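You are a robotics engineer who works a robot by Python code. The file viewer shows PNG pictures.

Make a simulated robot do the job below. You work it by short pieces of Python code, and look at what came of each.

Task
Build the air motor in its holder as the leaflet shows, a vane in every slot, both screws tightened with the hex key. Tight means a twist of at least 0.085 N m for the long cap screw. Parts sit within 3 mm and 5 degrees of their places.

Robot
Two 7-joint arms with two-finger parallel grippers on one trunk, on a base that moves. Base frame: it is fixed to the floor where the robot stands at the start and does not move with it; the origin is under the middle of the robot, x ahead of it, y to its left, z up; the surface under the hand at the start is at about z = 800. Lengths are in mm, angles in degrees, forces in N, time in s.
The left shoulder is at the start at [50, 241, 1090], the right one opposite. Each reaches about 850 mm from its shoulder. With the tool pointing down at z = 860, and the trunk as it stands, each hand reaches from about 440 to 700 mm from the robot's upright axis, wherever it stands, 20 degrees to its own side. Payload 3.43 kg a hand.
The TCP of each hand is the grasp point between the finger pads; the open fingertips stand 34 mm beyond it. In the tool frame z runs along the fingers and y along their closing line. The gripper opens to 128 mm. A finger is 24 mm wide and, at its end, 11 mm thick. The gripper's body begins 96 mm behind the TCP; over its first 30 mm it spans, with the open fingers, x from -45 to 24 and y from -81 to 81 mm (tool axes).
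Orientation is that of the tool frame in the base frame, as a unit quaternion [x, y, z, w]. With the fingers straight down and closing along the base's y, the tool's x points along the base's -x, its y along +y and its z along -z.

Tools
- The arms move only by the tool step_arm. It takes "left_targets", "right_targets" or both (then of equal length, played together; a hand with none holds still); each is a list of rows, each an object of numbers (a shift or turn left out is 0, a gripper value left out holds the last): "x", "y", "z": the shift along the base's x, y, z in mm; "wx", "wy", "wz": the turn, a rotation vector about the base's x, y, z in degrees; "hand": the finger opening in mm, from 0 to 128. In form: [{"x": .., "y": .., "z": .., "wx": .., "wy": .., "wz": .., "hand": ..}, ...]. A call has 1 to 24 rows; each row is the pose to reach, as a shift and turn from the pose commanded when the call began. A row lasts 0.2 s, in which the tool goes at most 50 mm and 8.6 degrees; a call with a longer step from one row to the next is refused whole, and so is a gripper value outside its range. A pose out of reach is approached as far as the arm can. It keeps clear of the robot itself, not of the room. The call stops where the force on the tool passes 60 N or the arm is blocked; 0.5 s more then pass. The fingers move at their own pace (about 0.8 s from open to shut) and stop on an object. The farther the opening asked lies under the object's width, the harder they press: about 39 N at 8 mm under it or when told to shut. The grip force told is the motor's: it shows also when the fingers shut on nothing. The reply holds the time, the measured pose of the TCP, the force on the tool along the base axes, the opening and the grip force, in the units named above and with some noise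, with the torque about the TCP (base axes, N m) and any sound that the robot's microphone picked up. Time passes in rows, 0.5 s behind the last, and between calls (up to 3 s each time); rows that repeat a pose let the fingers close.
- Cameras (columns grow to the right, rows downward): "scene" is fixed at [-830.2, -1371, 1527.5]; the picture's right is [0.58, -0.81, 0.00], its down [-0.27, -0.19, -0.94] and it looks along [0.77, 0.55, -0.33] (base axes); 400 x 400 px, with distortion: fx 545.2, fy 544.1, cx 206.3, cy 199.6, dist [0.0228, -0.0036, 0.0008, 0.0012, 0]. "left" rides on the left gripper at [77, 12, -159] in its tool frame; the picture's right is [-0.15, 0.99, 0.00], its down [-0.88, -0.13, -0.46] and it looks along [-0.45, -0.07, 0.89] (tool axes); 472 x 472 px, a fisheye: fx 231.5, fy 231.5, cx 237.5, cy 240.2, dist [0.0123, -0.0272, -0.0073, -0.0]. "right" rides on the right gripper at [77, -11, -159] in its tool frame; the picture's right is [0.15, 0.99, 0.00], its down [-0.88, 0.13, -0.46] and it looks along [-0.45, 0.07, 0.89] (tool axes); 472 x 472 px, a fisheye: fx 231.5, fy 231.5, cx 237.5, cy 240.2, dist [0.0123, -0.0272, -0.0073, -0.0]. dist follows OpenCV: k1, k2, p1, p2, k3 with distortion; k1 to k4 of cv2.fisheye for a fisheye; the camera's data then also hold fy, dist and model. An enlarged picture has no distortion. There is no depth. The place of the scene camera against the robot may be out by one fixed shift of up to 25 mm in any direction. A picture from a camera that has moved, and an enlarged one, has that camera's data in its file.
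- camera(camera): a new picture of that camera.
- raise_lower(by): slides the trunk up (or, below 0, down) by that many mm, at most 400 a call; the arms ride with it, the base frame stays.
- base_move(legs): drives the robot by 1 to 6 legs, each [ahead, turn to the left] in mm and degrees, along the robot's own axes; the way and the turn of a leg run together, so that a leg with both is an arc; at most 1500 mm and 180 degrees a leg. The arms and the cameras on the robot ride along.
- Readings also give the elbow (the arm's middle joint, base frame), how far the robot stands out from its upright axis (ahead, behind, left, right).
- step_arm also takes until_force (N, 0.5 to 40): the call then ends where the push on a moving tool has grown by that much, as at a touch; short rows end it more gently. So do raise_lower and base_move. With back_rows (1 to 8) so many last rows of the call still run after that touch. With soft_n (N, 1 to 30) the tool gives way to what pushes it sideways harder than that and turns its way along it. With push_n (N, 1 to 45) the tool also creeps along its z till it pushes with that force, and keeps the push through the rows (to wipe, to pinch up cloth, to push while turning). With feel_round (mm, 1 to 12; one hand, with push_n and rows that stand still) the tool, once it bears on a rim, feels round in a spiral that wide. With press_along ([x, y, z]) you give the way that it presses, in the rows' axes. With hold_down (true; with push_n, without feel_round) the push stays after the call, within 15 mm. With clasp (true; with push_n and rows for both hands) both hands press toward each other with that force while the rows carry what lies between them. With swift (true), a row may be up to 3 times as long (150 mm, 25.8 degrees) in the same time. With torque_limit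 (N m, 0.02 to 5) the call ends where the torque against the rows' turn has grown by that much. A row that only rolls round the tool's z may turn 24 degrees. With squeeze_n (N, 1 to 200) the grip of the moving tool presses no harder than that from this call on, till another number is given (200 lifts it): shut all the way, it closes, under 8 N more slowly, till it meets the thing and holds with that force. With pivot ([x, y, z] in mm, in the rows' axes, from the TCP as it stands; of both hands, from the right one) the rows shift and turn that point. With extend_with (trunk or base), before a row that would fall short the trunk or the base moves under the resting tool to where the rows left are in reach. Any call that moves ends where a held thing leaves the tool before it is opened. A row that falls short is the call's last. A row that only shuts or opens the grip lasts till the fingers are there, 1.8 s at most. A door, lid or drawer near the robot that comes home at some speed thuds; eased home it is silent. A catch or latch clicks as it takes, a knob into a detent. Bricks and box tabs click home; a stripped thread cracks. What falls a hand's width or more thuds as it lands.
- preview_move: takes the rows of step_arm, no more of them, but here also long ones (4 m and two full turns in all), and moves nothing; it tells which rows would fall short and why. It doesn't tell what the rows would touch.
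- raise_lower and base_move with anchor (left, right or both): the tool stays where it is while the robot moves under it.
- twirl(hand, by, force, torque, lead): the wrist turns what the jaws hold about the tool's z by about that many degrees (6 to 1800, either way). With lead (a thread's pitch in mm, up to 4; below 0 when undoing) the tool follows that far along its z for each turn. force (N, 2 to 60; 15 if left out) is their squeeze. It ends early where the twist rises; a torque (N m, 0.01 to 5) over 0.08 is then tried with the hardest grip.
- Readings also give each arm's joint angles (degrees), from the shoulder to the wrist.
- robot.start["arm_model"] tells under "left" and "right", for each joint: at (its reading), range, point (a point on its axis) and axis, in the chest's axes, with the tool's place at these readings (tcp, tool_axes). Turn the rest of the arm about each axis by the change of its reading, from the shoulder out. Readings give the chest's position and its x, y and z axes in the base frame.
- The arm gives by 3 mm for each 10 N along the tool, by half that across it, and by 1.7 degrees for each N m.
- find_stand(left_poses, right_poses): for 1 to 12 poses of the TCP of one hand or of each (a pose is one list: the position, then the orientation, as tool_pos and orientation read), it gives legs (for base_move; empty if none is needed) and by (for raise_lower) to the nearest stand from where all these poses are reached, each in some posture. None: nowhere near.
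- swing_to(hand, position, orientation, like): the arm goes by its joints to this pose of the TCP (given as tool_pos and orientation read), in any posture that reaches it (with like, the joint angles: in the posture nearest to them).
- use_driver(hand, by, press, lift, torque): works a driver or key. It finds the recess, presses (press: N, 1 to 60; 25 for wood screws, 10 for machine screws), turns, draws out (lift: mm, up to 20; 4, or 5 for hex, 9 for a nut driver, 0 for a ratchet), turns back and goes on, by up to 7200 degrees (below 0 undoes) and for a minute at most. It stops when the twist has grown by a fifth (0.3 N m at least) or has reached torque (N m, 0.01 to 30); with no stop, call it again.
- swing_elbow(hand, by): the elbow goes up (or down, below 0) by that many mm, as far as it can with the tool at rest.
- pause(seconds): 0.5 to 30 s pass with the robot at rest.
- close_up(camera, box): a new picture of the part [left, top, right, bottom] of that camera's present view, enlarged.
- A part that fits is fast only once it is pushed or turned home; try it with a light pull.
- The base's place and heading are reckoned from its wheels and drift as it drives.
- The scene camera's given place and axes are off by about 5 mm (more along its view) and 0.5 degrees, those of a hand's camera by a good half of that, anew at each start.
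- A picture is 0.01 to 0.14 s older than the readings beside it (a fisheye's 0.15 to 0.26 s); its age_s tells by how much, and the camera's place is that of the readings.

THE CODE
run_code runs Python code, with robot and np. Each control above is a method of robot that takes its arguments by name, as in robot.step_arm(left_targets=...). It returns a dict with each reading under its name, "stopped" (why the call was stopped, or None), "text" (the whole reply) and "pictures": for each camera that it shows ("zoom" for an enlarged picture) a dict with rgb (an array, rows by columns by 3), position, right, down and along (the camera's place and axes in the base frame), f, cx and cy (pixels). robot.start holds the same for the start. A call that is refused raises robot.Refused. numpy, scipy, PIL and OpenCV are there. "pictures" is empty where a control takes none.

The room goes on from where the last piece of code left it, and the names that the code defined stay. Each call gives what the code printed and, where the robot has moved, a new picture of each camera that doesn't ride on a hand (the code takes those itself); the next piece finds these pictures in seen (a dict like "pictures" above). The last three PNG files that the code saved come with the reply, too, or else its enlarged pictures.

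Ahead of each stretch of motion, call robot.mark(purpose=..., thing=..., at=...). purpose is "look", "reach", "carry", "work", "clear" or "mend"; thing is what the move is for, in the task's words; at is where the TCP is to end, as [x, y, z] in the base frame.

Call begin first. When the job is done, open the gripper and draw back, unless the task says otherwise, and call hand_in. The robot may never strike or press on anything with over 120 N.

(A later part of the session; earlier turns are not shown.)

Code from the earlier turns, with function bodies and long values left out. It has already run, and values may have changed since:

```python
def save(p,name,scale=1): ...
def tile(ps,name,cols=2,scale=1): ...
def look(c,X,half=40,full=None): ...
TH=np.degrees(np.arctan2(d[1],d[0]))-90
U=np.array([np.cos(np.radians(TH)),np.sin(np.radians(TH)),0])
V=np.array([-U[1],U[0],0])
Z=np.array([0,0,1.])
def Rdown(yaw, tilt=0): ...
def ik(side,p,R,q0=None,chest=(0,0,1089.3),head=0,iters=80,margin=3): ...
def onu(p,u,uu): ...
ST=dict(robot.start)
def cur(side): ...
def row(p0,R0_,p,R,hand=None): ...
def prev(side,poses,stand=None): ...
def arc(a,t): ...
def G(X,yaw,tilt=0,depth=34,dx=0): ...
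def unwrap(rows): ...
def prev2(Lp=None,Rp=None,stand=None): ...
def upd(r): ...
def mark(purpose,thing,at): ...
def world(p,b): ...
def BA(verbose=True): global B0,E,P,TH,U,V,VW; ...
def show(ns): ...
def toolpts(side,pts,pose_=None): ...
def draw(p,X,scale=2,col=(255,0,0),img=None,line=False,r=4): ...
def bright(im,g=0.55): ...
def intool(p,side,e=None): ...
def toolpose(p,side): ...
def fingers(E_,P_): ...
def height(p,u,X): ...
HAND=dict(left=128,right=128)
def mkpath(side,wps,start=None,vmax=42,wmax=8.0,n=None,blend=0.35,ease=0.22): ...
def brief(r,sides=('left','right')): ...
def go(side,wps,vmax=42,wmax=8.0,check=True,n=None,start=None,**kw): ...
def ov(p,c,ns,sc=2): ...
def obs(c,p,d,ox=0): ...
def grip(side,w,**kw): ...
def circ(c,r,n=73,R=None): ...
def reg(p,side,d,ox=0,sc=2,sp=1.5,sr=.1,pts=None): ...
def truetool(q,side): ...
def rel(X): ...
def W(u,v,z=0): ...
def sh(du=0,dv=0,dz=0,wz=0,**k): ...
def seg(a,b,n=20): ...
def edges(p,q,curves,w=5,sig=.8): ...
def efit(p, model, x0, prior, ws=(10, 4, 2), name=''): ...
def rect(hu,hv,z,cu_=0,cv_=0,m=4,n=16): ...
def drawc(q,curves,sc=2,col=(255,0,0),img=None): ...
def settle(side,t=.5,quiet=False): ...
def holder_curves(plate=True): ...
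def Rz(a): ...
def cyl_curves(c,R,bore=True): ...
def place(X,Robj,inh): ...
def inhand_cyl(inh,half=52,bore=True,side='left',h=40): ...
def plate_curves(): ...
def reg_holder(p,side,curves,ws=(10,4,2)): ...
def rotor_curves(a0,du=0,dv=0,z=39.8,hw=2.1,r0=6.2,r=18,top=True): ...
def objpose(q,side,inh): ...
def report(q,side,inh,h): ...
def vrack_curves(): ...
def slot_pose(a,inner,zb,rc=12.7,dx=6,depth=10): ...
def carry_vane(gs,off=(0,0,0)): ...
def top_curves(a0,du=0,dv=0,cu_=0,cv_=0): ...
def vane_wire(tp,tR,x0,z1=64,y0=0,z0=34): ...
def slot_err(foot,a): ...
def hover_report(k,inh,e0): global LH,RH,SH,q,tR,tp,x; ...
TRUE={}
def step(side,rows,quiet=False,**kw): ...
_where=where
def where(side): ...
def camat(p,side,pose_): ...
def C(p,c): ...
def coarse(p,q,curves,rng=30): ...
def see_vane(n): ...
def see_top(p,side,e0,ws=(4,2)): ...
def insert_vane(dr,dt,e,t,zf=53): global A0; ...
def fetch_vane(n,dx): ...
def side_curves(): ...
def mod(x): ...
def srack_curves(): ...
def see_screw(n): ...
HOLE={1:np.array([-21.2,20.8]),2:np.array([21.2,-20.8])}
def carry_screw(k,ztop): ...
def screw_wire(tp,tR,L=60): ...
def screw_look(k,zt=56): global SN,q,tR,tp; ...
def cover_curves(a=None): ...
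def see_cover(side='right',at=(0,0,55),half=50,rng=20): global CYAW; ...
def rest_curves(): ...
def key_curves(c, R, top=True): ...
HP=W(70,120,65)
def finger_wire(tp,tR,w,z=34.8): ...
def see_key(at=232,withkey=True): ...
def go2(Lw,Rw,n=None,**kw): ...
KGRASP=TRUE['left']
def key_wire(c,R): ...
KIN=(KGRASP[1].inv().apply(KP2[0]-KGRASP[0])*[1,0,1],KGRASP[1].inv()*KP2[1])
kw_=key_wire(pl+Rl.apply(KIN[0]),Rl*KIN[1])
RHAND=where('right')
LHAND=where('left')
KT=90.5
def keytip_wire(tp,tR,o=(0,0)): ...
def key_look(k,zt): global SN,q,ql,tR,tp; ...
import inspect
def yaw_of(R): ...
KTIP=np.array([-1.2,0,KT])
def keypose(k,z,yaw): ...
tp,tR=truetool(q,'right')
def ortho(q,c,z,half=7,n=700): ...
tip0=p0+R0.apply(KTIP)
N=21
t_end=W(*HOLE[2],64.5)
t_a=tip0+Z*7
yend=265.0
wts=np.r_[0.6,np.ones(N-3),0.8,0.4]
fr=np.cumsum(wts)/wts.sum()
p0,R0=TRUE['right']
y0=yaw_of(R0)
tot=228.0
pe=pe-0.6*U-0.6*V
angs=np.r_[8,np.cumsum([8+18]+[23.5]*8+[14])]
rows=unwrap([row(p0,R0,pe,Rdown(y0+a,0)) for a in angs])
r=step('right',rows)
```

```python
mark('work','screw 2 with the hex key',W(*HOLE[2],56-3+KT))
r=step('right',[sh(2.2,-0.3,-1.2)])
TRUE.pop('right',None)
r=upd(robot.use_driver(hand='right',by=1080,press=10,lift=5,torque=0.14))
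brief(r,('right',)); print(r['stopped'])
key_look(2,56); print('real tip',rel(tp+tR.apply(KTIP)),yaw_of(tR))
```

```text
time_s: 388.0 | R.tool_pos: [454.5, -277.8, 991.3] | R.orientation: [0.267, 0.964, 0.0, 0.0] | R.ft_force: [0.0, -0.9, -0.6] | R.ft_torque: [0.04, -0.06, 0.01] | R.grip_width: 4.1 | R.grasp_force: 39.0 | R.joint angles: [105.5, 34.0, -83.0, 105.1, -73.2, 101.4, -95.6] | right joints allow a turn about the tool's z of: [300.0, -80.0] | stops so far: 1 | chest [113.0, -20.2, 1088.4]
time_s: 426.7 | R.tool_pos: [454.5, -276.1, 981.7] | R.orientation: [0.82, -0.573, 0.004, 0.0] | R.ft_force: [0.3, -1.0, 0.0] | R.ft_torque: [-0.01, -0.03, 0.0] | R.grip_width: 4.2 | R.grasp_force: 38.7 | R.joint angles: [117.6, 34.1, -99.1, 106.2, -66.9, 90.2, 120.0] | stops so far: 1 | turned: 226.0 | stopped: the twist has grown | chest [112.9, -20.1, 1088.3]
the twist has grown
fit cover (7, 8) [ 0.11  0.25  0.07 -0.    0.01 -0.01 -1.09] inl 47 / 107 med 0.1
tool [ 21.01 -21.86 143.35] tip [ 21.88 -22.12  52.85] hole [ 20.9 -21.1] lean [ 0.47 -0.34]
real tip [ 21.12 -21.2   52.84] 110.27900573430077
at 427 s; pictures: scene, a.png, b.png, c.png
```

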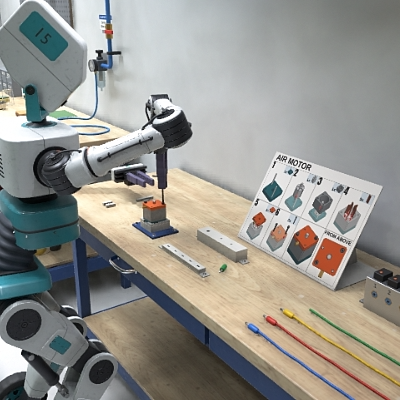

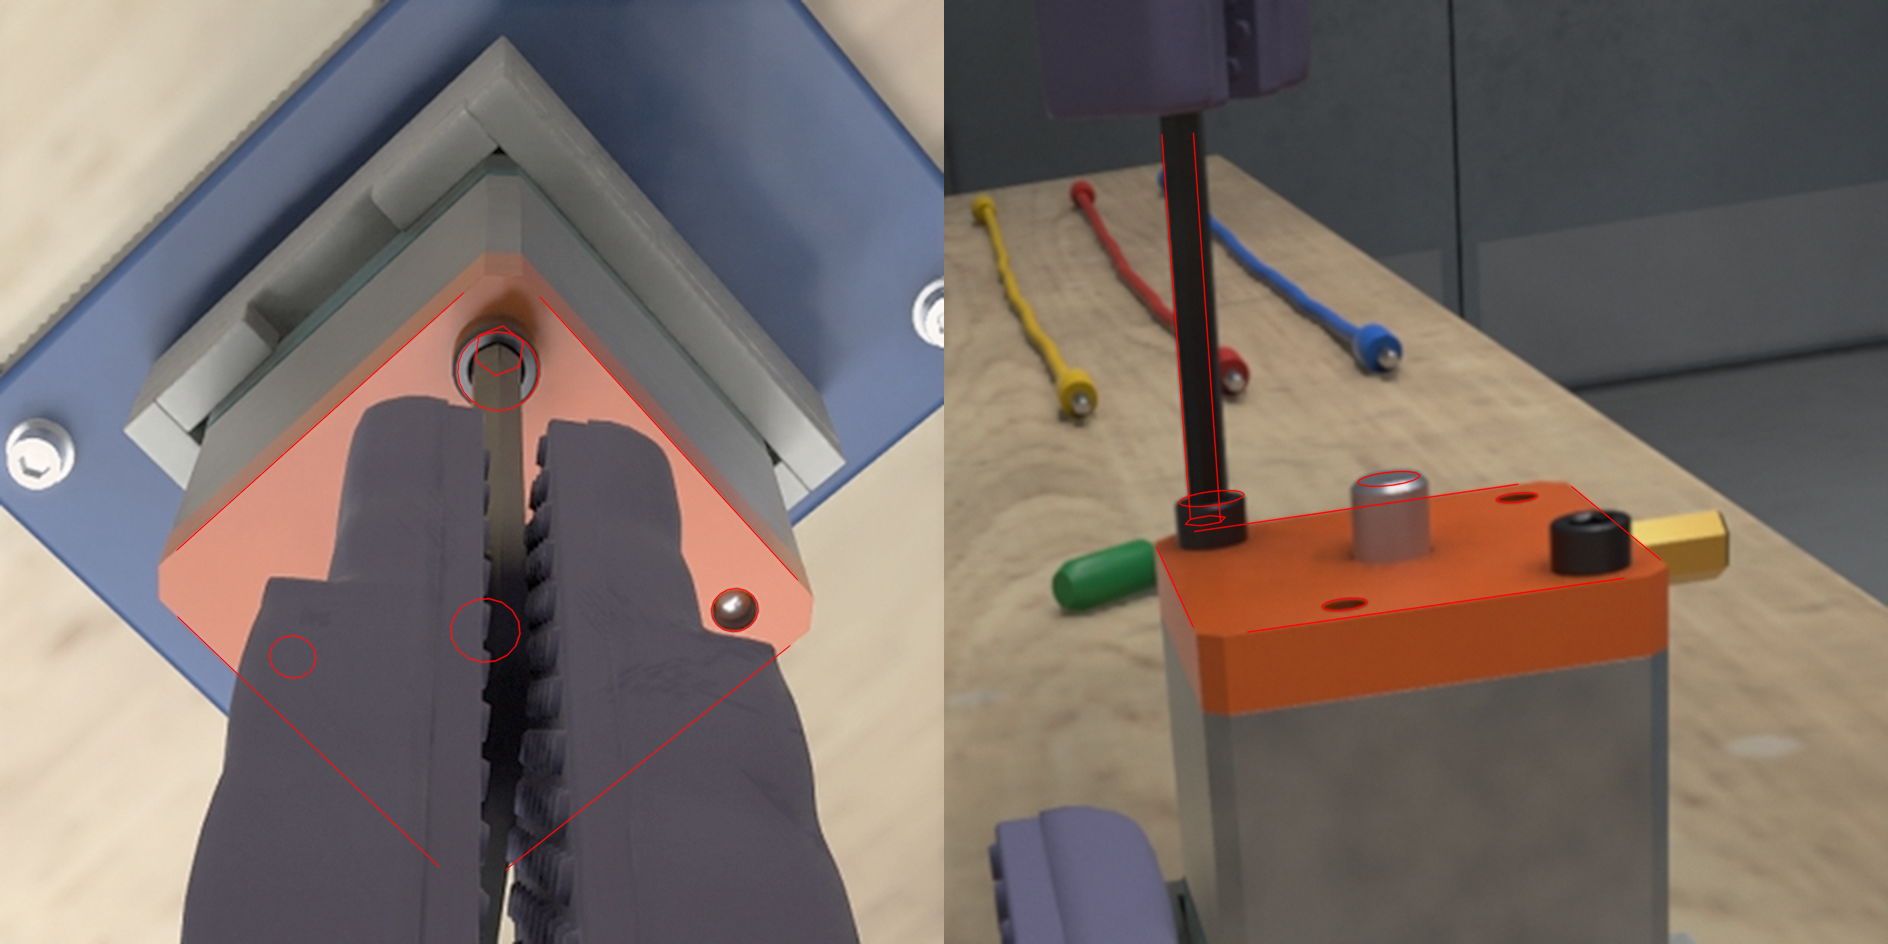

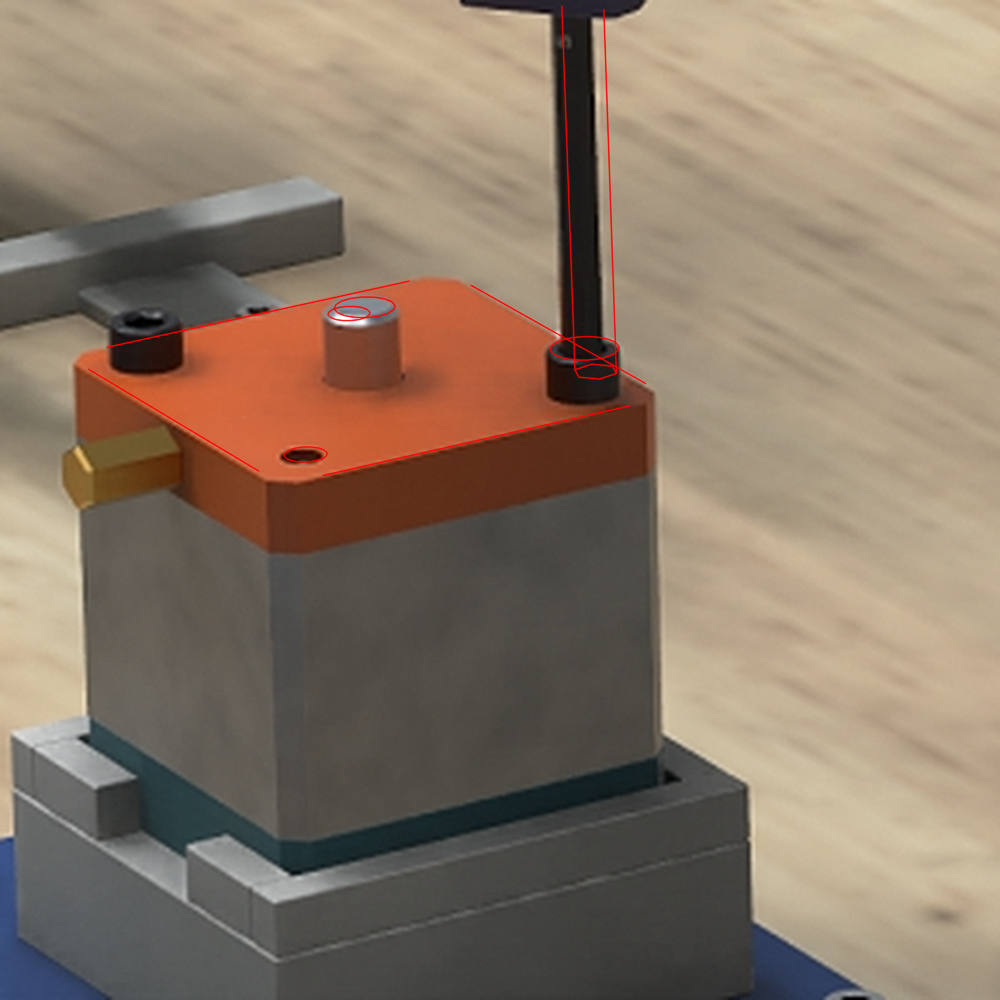

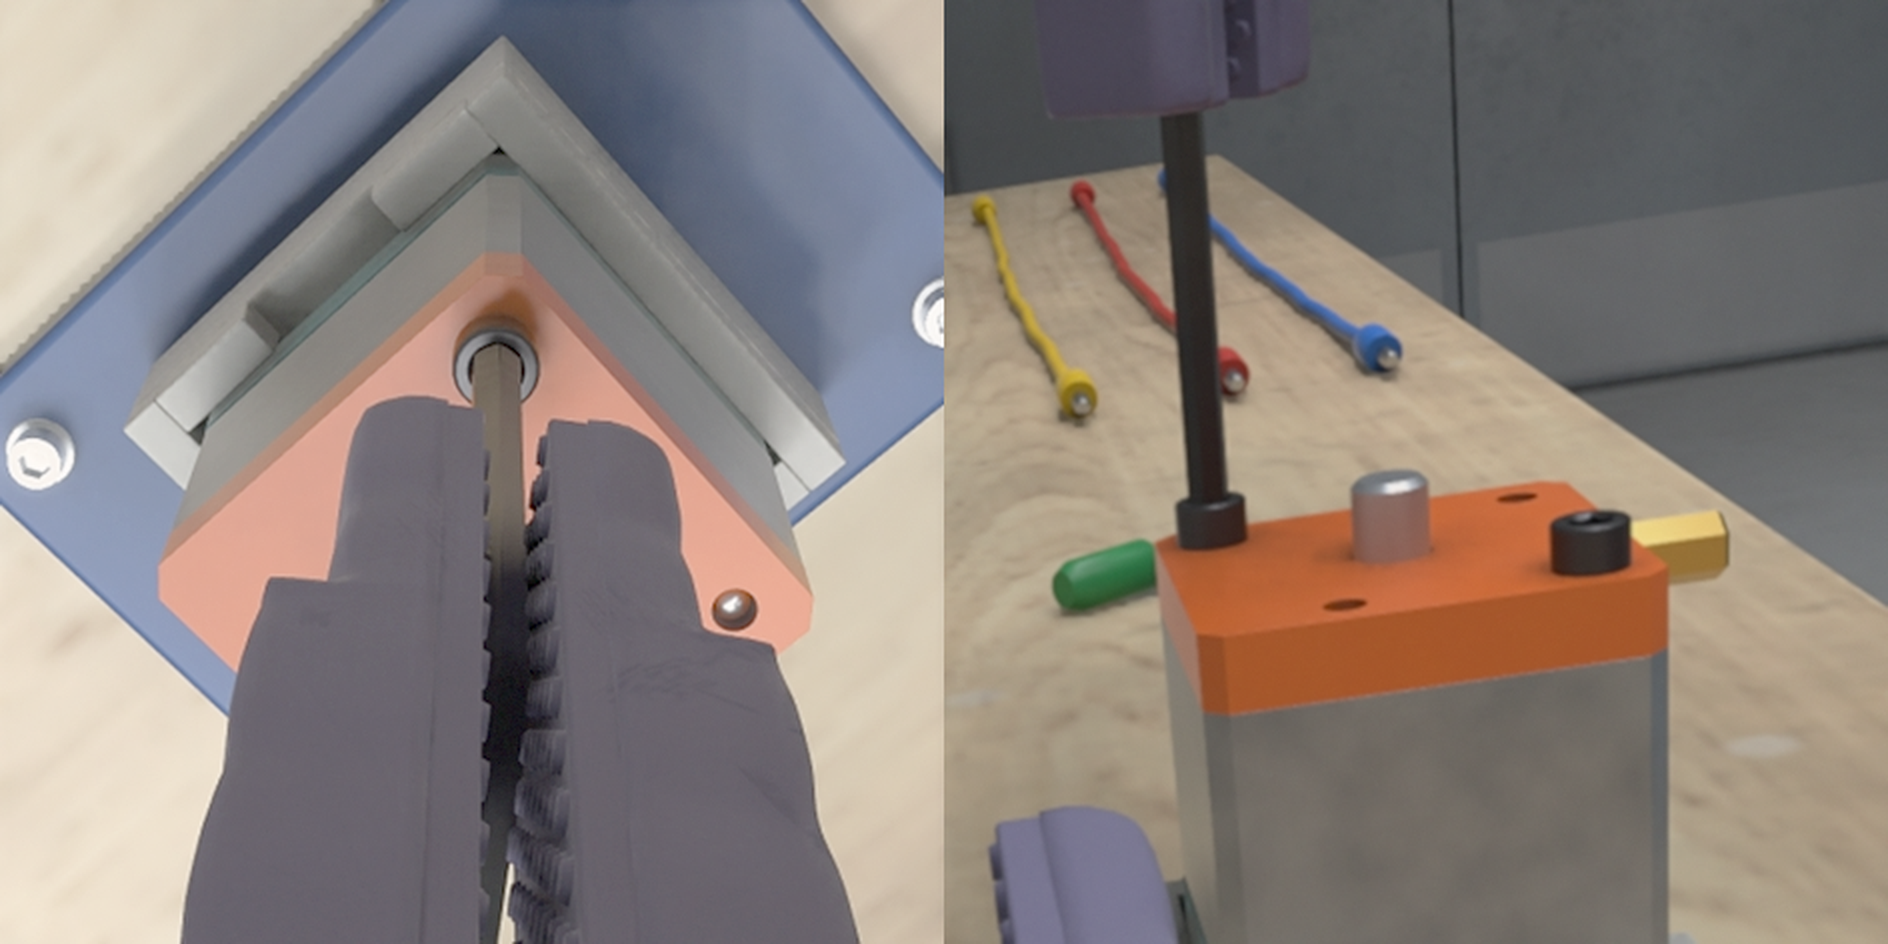

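```python
p0,R0=_where('right'); y_free=yaw_of(R0)
mark('work','screw 2 with the hex key',p0)
piv=[float(a) for a in R0.apply(KTIP)]
r=step('right',[dict(wz=-1.0*(i+1)) for i in range(22)],torque_limit=0.12,pivot=piv)
print(r['stopped'], 'turned',yaw_of(_where('right')[1])-y_free)
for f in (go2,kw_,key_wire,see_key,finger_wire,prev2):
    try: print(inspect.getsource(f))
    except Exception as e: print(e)
print([(n,globals().get(n)) for n in ('gh','gk','gr','gr1','HP','KIN')])
print(rel(RHAND[0]),rel(LHAND[0]),rel(KGRASP[0]),rel(_where('left')[0]),TRUE.keys(),HAND)
```

```text
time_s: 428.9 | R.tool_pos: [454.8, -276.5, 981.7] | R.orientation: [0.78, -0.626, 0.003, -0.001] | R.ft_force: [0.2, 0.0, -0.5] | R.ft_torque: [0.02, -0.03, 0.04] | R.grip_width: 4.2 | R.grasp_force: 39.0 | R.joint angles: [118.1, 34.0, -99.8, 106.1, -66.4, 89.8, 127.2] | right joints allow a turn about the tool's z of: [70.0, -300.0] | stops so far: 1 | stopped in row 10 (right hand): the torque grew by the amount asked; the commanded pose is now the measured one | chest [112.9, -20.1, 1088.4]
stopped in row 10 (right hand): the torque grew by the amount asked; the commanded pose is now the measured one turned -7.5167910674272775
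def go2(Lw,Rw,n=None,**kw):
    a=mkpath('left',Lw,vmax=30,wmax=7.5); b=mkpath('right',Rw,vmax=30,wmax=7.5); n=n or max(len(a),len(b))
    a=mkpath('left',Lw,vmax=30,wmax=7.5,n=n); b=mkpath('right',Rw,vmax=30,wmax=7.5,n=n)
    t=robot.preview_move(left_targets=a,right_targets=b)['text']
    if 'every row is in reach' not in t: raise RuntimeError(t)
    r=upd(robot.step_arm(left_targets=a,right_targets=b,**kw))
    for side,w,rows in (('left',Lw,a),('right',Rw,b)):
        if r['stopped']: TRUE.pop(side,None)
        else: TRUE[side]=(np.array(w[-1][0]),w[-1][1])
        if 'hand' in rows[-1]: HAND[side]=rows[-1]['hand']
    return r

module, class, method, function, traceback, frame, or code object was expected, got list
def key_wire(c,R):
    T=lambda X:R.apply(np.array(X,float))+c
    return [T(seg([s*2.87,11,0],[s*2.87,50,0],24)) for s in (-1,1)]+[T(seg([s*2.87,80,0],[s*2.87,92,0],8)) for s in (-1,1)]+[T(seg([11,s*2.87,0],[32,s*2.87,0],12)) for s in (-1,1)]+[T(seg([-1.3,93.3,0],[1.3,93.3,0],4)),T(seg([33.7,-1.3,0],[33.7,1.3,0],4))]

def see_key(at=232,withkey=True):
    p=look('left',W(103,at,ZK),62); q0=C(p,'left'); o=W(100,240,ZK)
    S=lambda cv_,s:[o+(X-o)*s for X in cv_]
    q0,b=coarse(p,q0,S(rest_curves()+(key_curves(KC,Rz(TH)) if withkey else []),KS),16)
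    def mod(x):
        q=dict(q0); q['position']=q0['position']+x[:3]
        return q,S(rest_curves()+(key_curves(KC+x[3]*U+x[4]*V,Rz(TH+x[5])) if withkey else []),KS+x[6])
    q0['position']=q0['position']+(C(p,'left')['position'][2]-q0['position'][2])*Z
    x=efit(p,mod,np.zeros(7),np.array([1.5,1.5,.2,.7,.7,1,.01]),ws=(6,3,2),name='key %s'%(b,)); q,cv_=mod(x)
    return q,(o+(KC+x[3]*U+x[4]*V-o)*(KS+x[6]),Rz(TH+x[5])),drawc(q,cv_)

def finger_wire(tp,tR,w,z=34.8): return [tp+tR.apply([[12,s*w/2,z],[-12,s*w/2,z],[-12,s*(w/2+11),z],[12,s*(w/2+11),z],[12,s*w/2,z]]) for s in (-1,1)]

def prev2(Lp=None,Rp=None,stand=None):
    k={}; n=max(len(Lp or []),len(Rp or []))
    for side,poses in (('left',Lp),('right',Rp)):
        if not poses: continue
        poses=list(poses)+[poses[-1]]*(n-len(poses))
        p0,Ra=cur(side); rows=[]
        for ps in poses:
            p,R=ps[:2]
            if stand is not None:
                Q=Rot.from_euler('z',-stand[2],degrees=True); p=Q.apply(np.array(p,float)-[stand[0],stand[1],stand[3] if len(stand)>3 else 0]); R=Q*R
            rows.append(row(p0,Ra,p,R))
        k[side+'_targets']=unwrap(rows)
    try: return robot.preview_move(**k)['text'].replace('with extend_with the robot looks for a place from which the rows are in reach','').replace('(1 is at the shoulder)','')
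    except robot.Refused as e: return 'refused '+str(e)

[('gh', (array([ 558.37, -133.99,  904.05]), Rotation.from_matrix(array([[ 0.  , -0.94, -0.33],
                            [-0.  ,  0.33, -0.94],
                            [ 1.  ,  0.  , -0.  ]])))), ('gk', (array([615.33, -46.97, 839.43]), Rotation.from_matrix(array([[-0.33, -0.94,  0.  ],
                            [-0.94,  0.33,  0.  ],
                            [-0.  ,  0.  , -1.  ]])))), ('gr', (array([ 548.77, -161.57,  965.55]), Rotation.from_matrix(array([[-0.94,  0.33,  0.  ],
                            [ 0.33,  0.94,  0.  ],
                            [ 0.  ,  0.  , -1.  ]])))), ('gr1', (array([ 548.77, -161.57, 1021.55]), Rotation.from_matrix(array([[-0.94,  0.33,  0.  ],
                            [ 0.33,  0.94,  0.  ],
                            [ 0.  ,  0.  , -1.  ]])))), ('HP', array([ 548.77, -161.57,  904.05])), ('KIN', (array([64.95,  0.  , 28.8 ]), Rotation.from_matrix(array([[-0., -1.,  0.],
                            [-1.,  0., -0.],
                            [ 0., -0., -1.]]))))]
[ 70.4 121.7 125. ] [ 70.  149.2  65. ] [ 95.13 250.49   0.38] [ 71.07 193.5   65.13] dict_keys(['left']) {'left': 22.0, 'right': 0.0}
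at 429 s; pictures: scene
```

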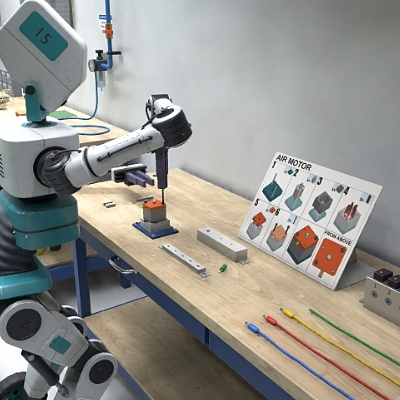

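```python
q=see_cover(at=(6,-6,55),half=48); tp,tR=truetool(q,'right')
TRUE['right']=(tp,_where('right')[1]); p0,R0=TRUE['right']; y0=yaw_of(R0); tip0=p0+R0.apply(KTIP); print(rel(tip0),y0)
mark('carry','hex key back to the left hand',RHAND[0])
rows=[]
for dz,dy in ((0.3,4),(3,6),(7.5,6),(12,10)):
    R=Rz(dy)*R0; rows.append(row(p0,R0,tip0+Z*dz-R.apply(KTIP),R))
r=step('right',rows,until_force=5)
assert not r['stopped']
p0,R0=where('right'); y1=yaw_of(R0); ye=TH+360
N=21; wts=np.r_[0.5,0.85,np.ones(N-5),0.85,0.6,0.3]; fr=np.cumsum(wts)/wts.sum()
a=rel(p0); b=rel(RHAND[0]); rows=[]
for f in fr:
    X=a+(b-a)*f; X[2]=np.interp(f,[0,.12,.42,.6,.8,1],[a[2],a[2]+6,a[2]+6,a[2]-1,b[2]+13,b[2]])
    rows.append(row(p0,R0,W(*X),Rdown(y1+(ye-y1)*f,0)))
rows=unwrap(rows)
t=robot.preview_move(right_targets=rows)['text']; print(t); assert 'every row is in reach' in t
r=step('right',rows,swift=True)
brief(r,('left',))
```

```text
fit cover (3, 2) [ 0.07 -0.1   0.12 -0.    0.01 -0.01 -0.52] inl 51 / 107 med 0.08
[ 20.92 -21.12  52.47] 102.68527133484422
time_s: 430.2 | R.tool_pos: [453.8, -277.0, 994.3] | R.orientation: [0.832, -0.555, 0.003, -0.001] | R.ft_force: [-0.1, 0.6, 0.4] | R.ft_torque: [0.02, 0.01, 0.03] | R.grip_width: 4.2 | R.grasp_force: 38.8 | R.joint angles: [118.0, 33.9, -97.6, 105.1, -65.9, 91.9, 117.4] | right joints allow a turn about the tool's z of: [80.0, -290.0] | stops so far: 1 | chest [113.0, -20.2, 1088.4]
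every row is in reach
time_s: 434.9 | R.tool_pos: [547.9, -158.1, 964.1] | R.orientation: [0.17, 0.985, 0.0, -0.001] | R.ft_force: [-1.3, -0.2, 0.2] | R.ft_torque: [0.02, 0.02, -0.05] | R.grip_width: 4.1 | R.grasp_force: 39.0 | R.joint angles: [99.7, 6.3, -82.1, 78.8, -82.1, 100.6, -106.9] | right joints allow a turn about the tool's z of: [310.0, -60.0] | stops so far: 1 | chest [113.0, -20.2, 1088.2]
time_s: 434.9 | L.tool_pos: [572.5, -91.5, 904.3] | L.orientation: [0.409, -0.577, 0.408, 0.577] | L.ft_force: [-0.8, 0.6, -0.5] | L.ft_torque: [-0.01, 0.01, -0.01] | L.grip_width: 22.3 | L.grasp_force: 0.1 | L.joint angles: [36.6, 50.0, -48.3, 92.7, -29.9, 58.1, -92.3] | right joints allow a turn about the tool's z of: [310.0, -60.0] | stops so far: 1 | chest [113.0, -20.2, 1088.2]
at 435 s; pictures: scene, 700_zoom.png
```

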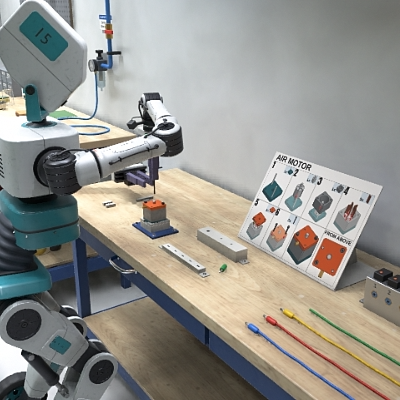

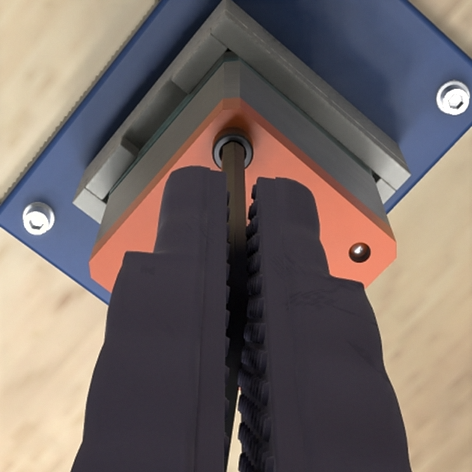

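```python
lp,lR=_where('left'); print(rel(lp),rel(TRUE['left'][0]),rel(_where('right')[0]))
def keyw(tp_,tR_,dz=0):
    c=tp_+tR_.apply(KIN[0]+[0,0,dz]); R=tR_*KIN[1]
    T=lambda X:R.apply(np.array(X,float))+c
    return [T(seg([s*2.87,11,0],[s*2.87,93.3,0],40)) for s in (-1,1)]+[T(seg([11,s*2.87,0],[33.7,s*2.87,0],12)) for s in (-1,1)]+[T(seg([-2.87,93.3,0],[2.87,93.3,0],4)),T(seg([33.7,-2.87,0],[33.7,2.87,0],4))]
pl_=look('left',HP+20*Z,70); ql=C(pl_,'left'); ltp,ltR=truetool(ql,'left'); print(rel(ltp))
wl=keyw(ltp,ltR,45)+finger_wire(ltp,ltR,22.3)
SN=look('scene',HP+15*Z+15*V,24)
wt=keyw(*TRUE['left'],45)+finger_wire(*TRUE['left'],22.3)
pr_=look('right',HP+20*V,60); qr=C(pr_,'right')
tile([drawc(ql,wl),drawc(qr,wt)],'a.png'); save(drawc(C(SN,'scene'),wt,2.5),'b.png')
```

```text
[ 71.09 193.44  65.09] [ 70.  194.2  65. ] [ 68.53 123.55 125.2 ]
[ 70.  194.2  65. ]
at 435 s; pictures: a.png, b.png
```

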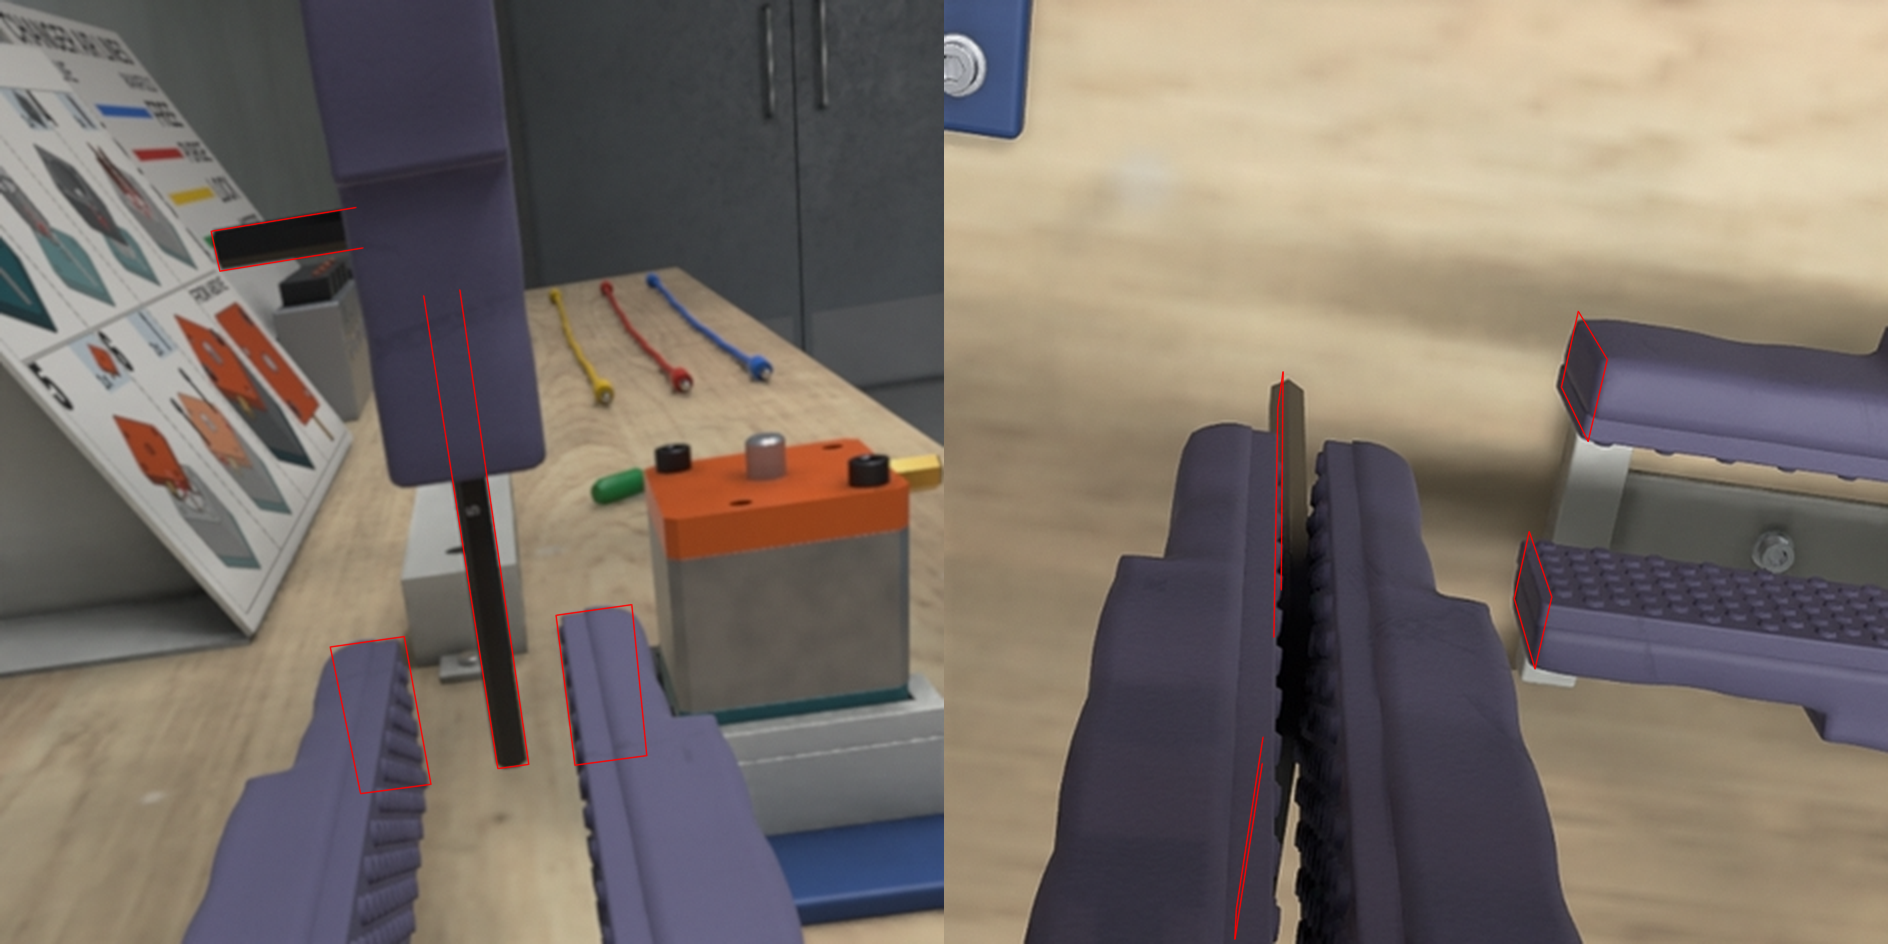

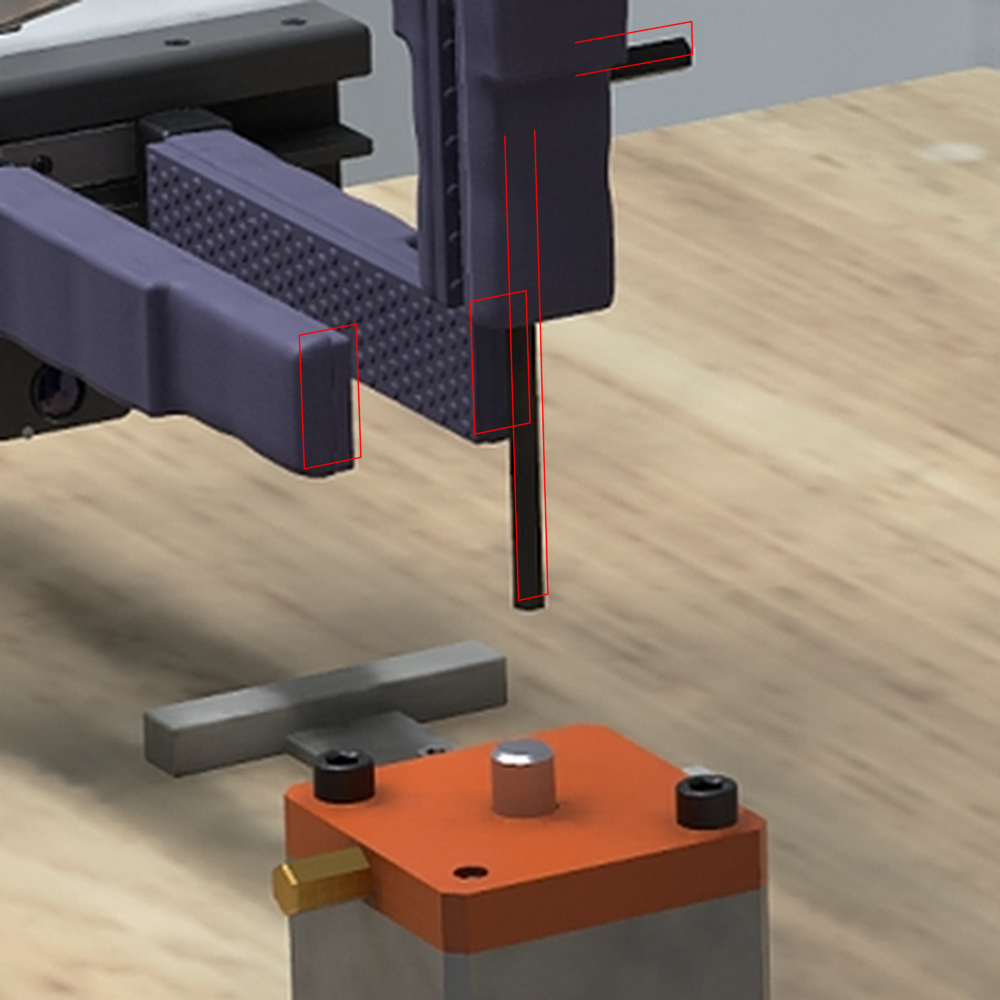

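```python
tgt=(LHAND[0]+1.5*V,LHAND[1])
mark('reach','hex key',tgt[0])
r=go('left',[(tgt[0],tgt[1],18)],vmax=18)
r=grip('left',0,squeeze_n=200); brief(r,('right',))
assert 3<ST['left_grip_width']<7
pl_=look('left',HP+20*Z,70); ql=C(pl_,'left'); ltp,ltR=truetool(ql,'left')
SN=look('scene',HP+15*Z+15*V,24)
tile([drawc(ql,keyw(ltp,ltR)),SN['rgb']],'a.png')
```

```text
time_s: 436.2 | L.tool_pos: [558.2, -132.4, 904.1] | L.orientation: [0.41, -0.577, 0.407, 0.578] | L.ft_force: [0.2, 0.9, -0.6] | L.ft_torque: [-0.02, 0.0, 0.01] | L.grip_width: 18.5 | L.grasp_force: 0.0 | L.joint angles: [38.4, 45.4, -50.9, 94.3, -33.6, 52.5, -89.7] | left joints allow a turn about the tool's z of: [100.0, -320.0] | stops so far: 1 | chest [112.9, -20.2, 1088.2]
time_s: 436.7 | L.tool_pos: [558.3, -132.3, 903.9] | L.orientation: [0.411, -0.577, 0.406, 0.578] | L.ft_force: [-0.3, -0.5, -0.1] | L.mean force: [-0.22, -0.26, 0.31] | L.ft_torque: [-0.03, 0.0, -0.01] | L.grip_width: 4.4 | L.grasp_force: 38.7 | L.joint angles: [38.4, 45.4, -50.9, 94.3, -33.6, 52.5, -89.7] | left joints allow a turn about the tool's z of: [100.0, -320.0] | stops so far: 1 | chest [113.0, -20.1, 1088.2]
time_s: 436.7 | R.tool_pos: [547.9, -158.0, 964.1] | R.orientation: [0.168, 0.986, 0.0, -0.001] | R.ft_force: [0.1, -0.4, 0.0] | R.mean force: [-0.13, -0.21, -0.33] | R.ft_torque: [0.0, -0.04, -0.04] | R.grip_width: 4.1 | R.grasp_force: 39.0 | R.joint angles: [99.7, 6.3, -82.0, 78.7, -82.1, 100.6, -107.0] | left joints allow a turn about the tool's z of: [100.0, -320.0] | stops so far: 1 | chest [113.0, -20.1, 1088.2]
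at 437 s; pictures: scene, a.png
```

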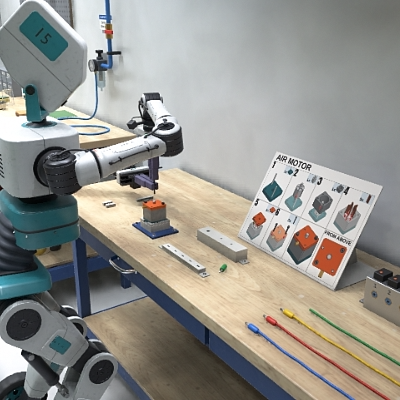

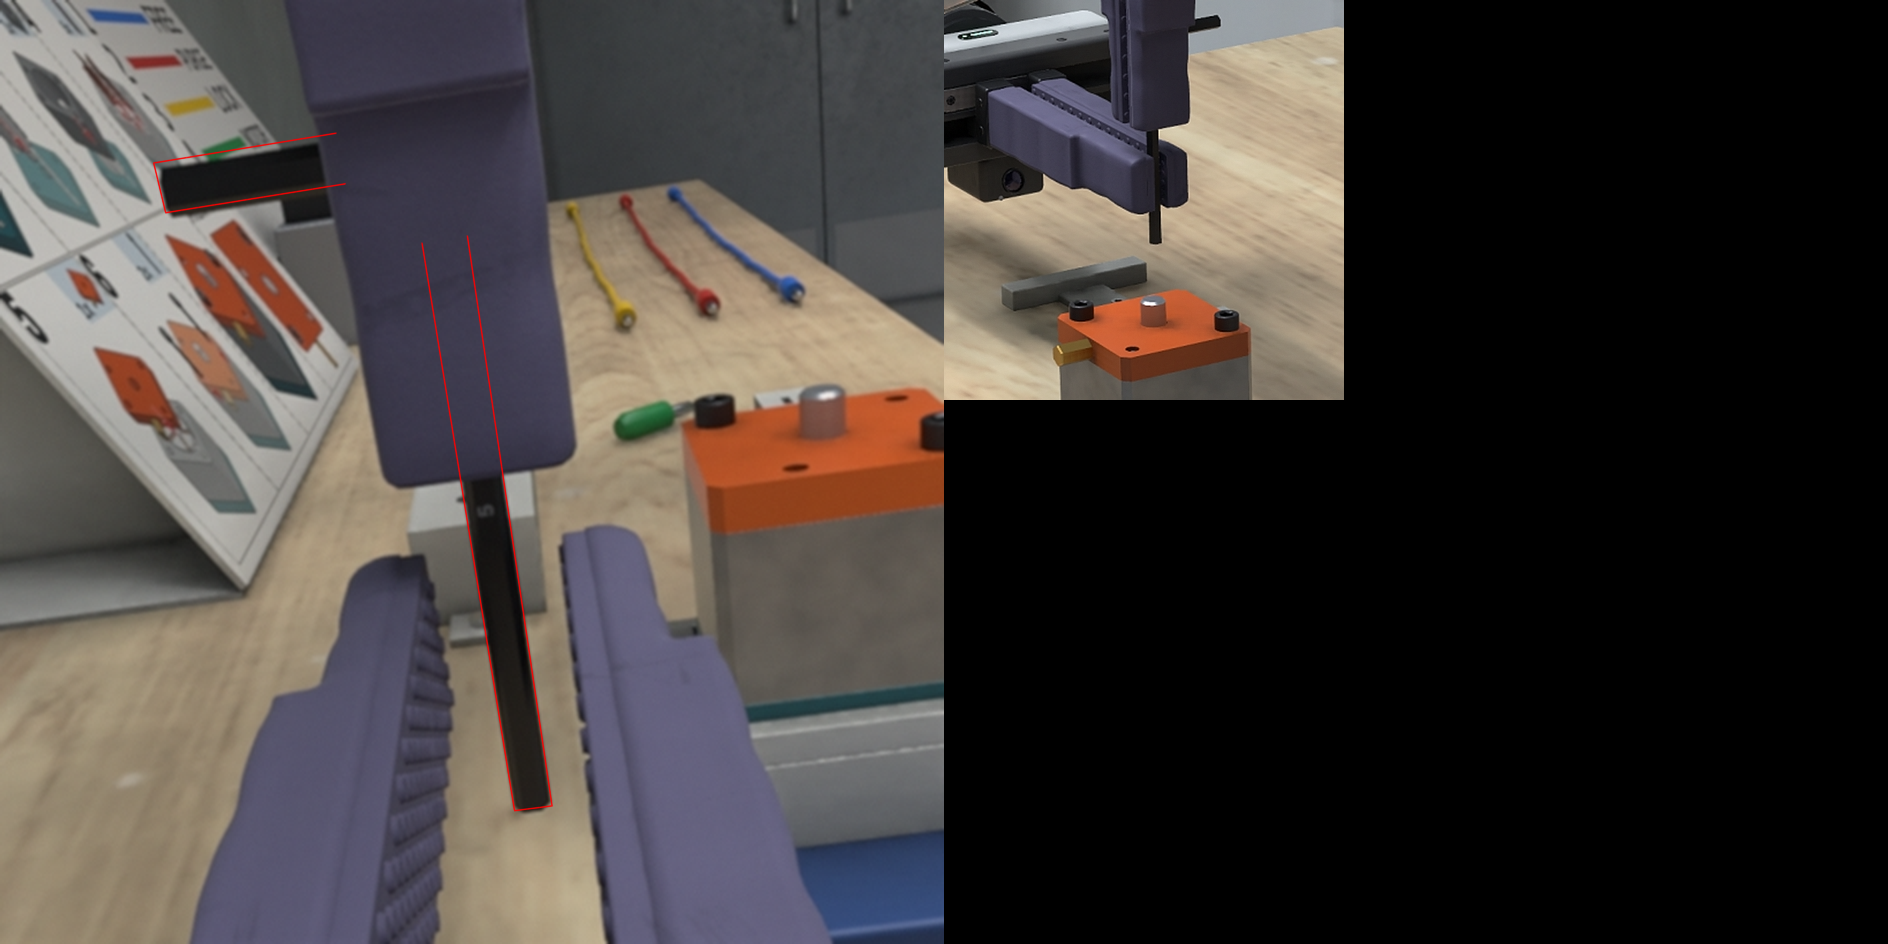

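```python
REND=(W(35,-30,200),RHAND[1])
mark('clear','hex key',REND[0])
r=grip('right',20)
r=go('right',[(RHAND[0]+58*Z,RHAND[1],30)],vmax=24); brief(r,('left',))
assert 3<ST['left_grip_width']<7
mark('carry','hex key to its rest',KGRASP[0])
r=go2([(KGRASP[0]+22*Z,KGRASP[1])],[(REND[0],REND[1],50)]); brief(r)
settle('left')
q,kk,im=see_key(232,False); ltp,ltR=truetool(q,'left'); print('left true',rel(ltp),'read',rel(_where('left')[0]),'target',rel(KGRASP[0]))
save(drawc(q,keyw(ltp,ltR)+finger_wire(ltp,ltR,4.4)),'b.png'); save(im,'a.png')
SN=look('scene',W(100,235,-20),26); save(drawc(C(SN,'scene'),keyw(ltp,ltR)+finger_wire(ltp,ltR,4.4)+rest_curves(),2.5),'c.png')
```

```text
time_s: 437.5 | R.tool_pos: [547.9, -158.0, 964.1] | R.orientation: [0.168, 0.986, 0.0, -0.001] | R.ft_force: [0.3, -0.2, -0.3] | R.mean force: [-0.19, -0.01, 0.38] | R.ft_torque: [-0.01, 0.0, 0.0] | R.grip_width: 20.0 | R.grasp_force: 0.1 | R.joint angles: [99.7, 6.3, -82.0, 78.7, -82.1, 100.6, -107.0] | right joints allow a turn about the tool's z of: [310.0, -60.0] | stops so far: 1 | chest [113.0, -20.1, 1088.2]
time_s: 438.7 | R.tool_pos: [548.7, -158.6, 1022.1] | R.orientation: [0.168, 0.986, 0.0, -0.001] | R.ft_force: [-0.1, 0.4, 0.3] | R.ft_torque: [-0.02, 0.0, 0.0] | R.grip_width: 30.4 | R.grasp_force: 0.1 | R.joint angles: [108.8, 5.0, -84.2, 73.4, -73.8, 102.2, -109.8] | right joints allow a turn about the tool's z of: [310.0, -60.0] | stops so far: 1 | chest [112.9, -20.1, 1088.0]
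time_s: 438.7 | L.tool_pos: [558.1, -132.3, 903.9] | L.orientation: [0.409, -0.577, 0.407, 0.578] | L.ft_force: [-0.6, 0.1, 0.2] | L.ft_torque: [0.01, -0.01, -0.03] | L.grip_width: 4.4 | L.grasp_force: 39.1 | L.joint angles: [38.4, 45.4, -50.9, 94.3, -33.6, 52.5, -89.7] | right joints allow a turn about the tool's z of: [310.0, -60.0] | stops so far: 1 | chest [112.9, -20.1, 1088.0]
time_s: 442.1 | L.tool_pos: [615.7, -46.2, 861.4] | L.orientation: [-0.582, 0.813, 0.003, -0.002] | L.ft_force: [0.3, 0.0, 0.9] | L.ft_torque: [-0.01, 0.02, 0.0] | L.grip_width: 4.4 | L.grasp_force: 38.9 | L.joint angles: [89.9, 34.6, -88.0, 95.1, -89.6, 92.2, -28.2] | R.tool_pos: [465.3, -290.0, 1039.4] | R.orientation: [0.168, 0.986, 0.0, -0.001] | R.ft_force: [-0.1, 0.0, -1.2] | R.ft_torque: [-0.02, -0.01, 0.01] | R.grip_width: 50.2 | R.grasp_force: 0.0 | R.joint angles: [115.7, 32.9, -88.7, 97.4, -66.2, 102.0, -113.5] | left joints allow a turn about the tool's z of: [140.0, -200.0] | right joints allow a turn about the tool's z of: [310.0, -60.0] | stops so far: 1 | chest [113.0, -20.2, 1087.9]
time_s: 442.6 | L.tool_pos: [615.6, -46.4, 861.6] | L.orientation: [-0.582, 0.813, 0.003, -0.003] | L.ft_force: [-0.9, -0.5, 0.8] | L.mean force: [0.28, 0.24, 0.0] | L.ft_torque: [0.02, -0.02, -0.02] | L.grip_width: 4.4 | L.grasp_force: 39.0 | L.joint angles: [89.9, 34.7, -87.9, 95.1, -89.6, 92.2, -28.2] | stops so far: 1 | chest [113.0, -20.1, 1087.9]
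fit key (2, 0) [-0.18  0.09  0.01  0.    0.    0.   -0.  ] inl 48 / 104 med 0.38
left true [ 95.46 250.43  22.39] read [ 95.15 251.3   23.03] target [ 95.13 250.49   0.38]
at 443 s; pictures: scene, b.png, a.png, c.png
```

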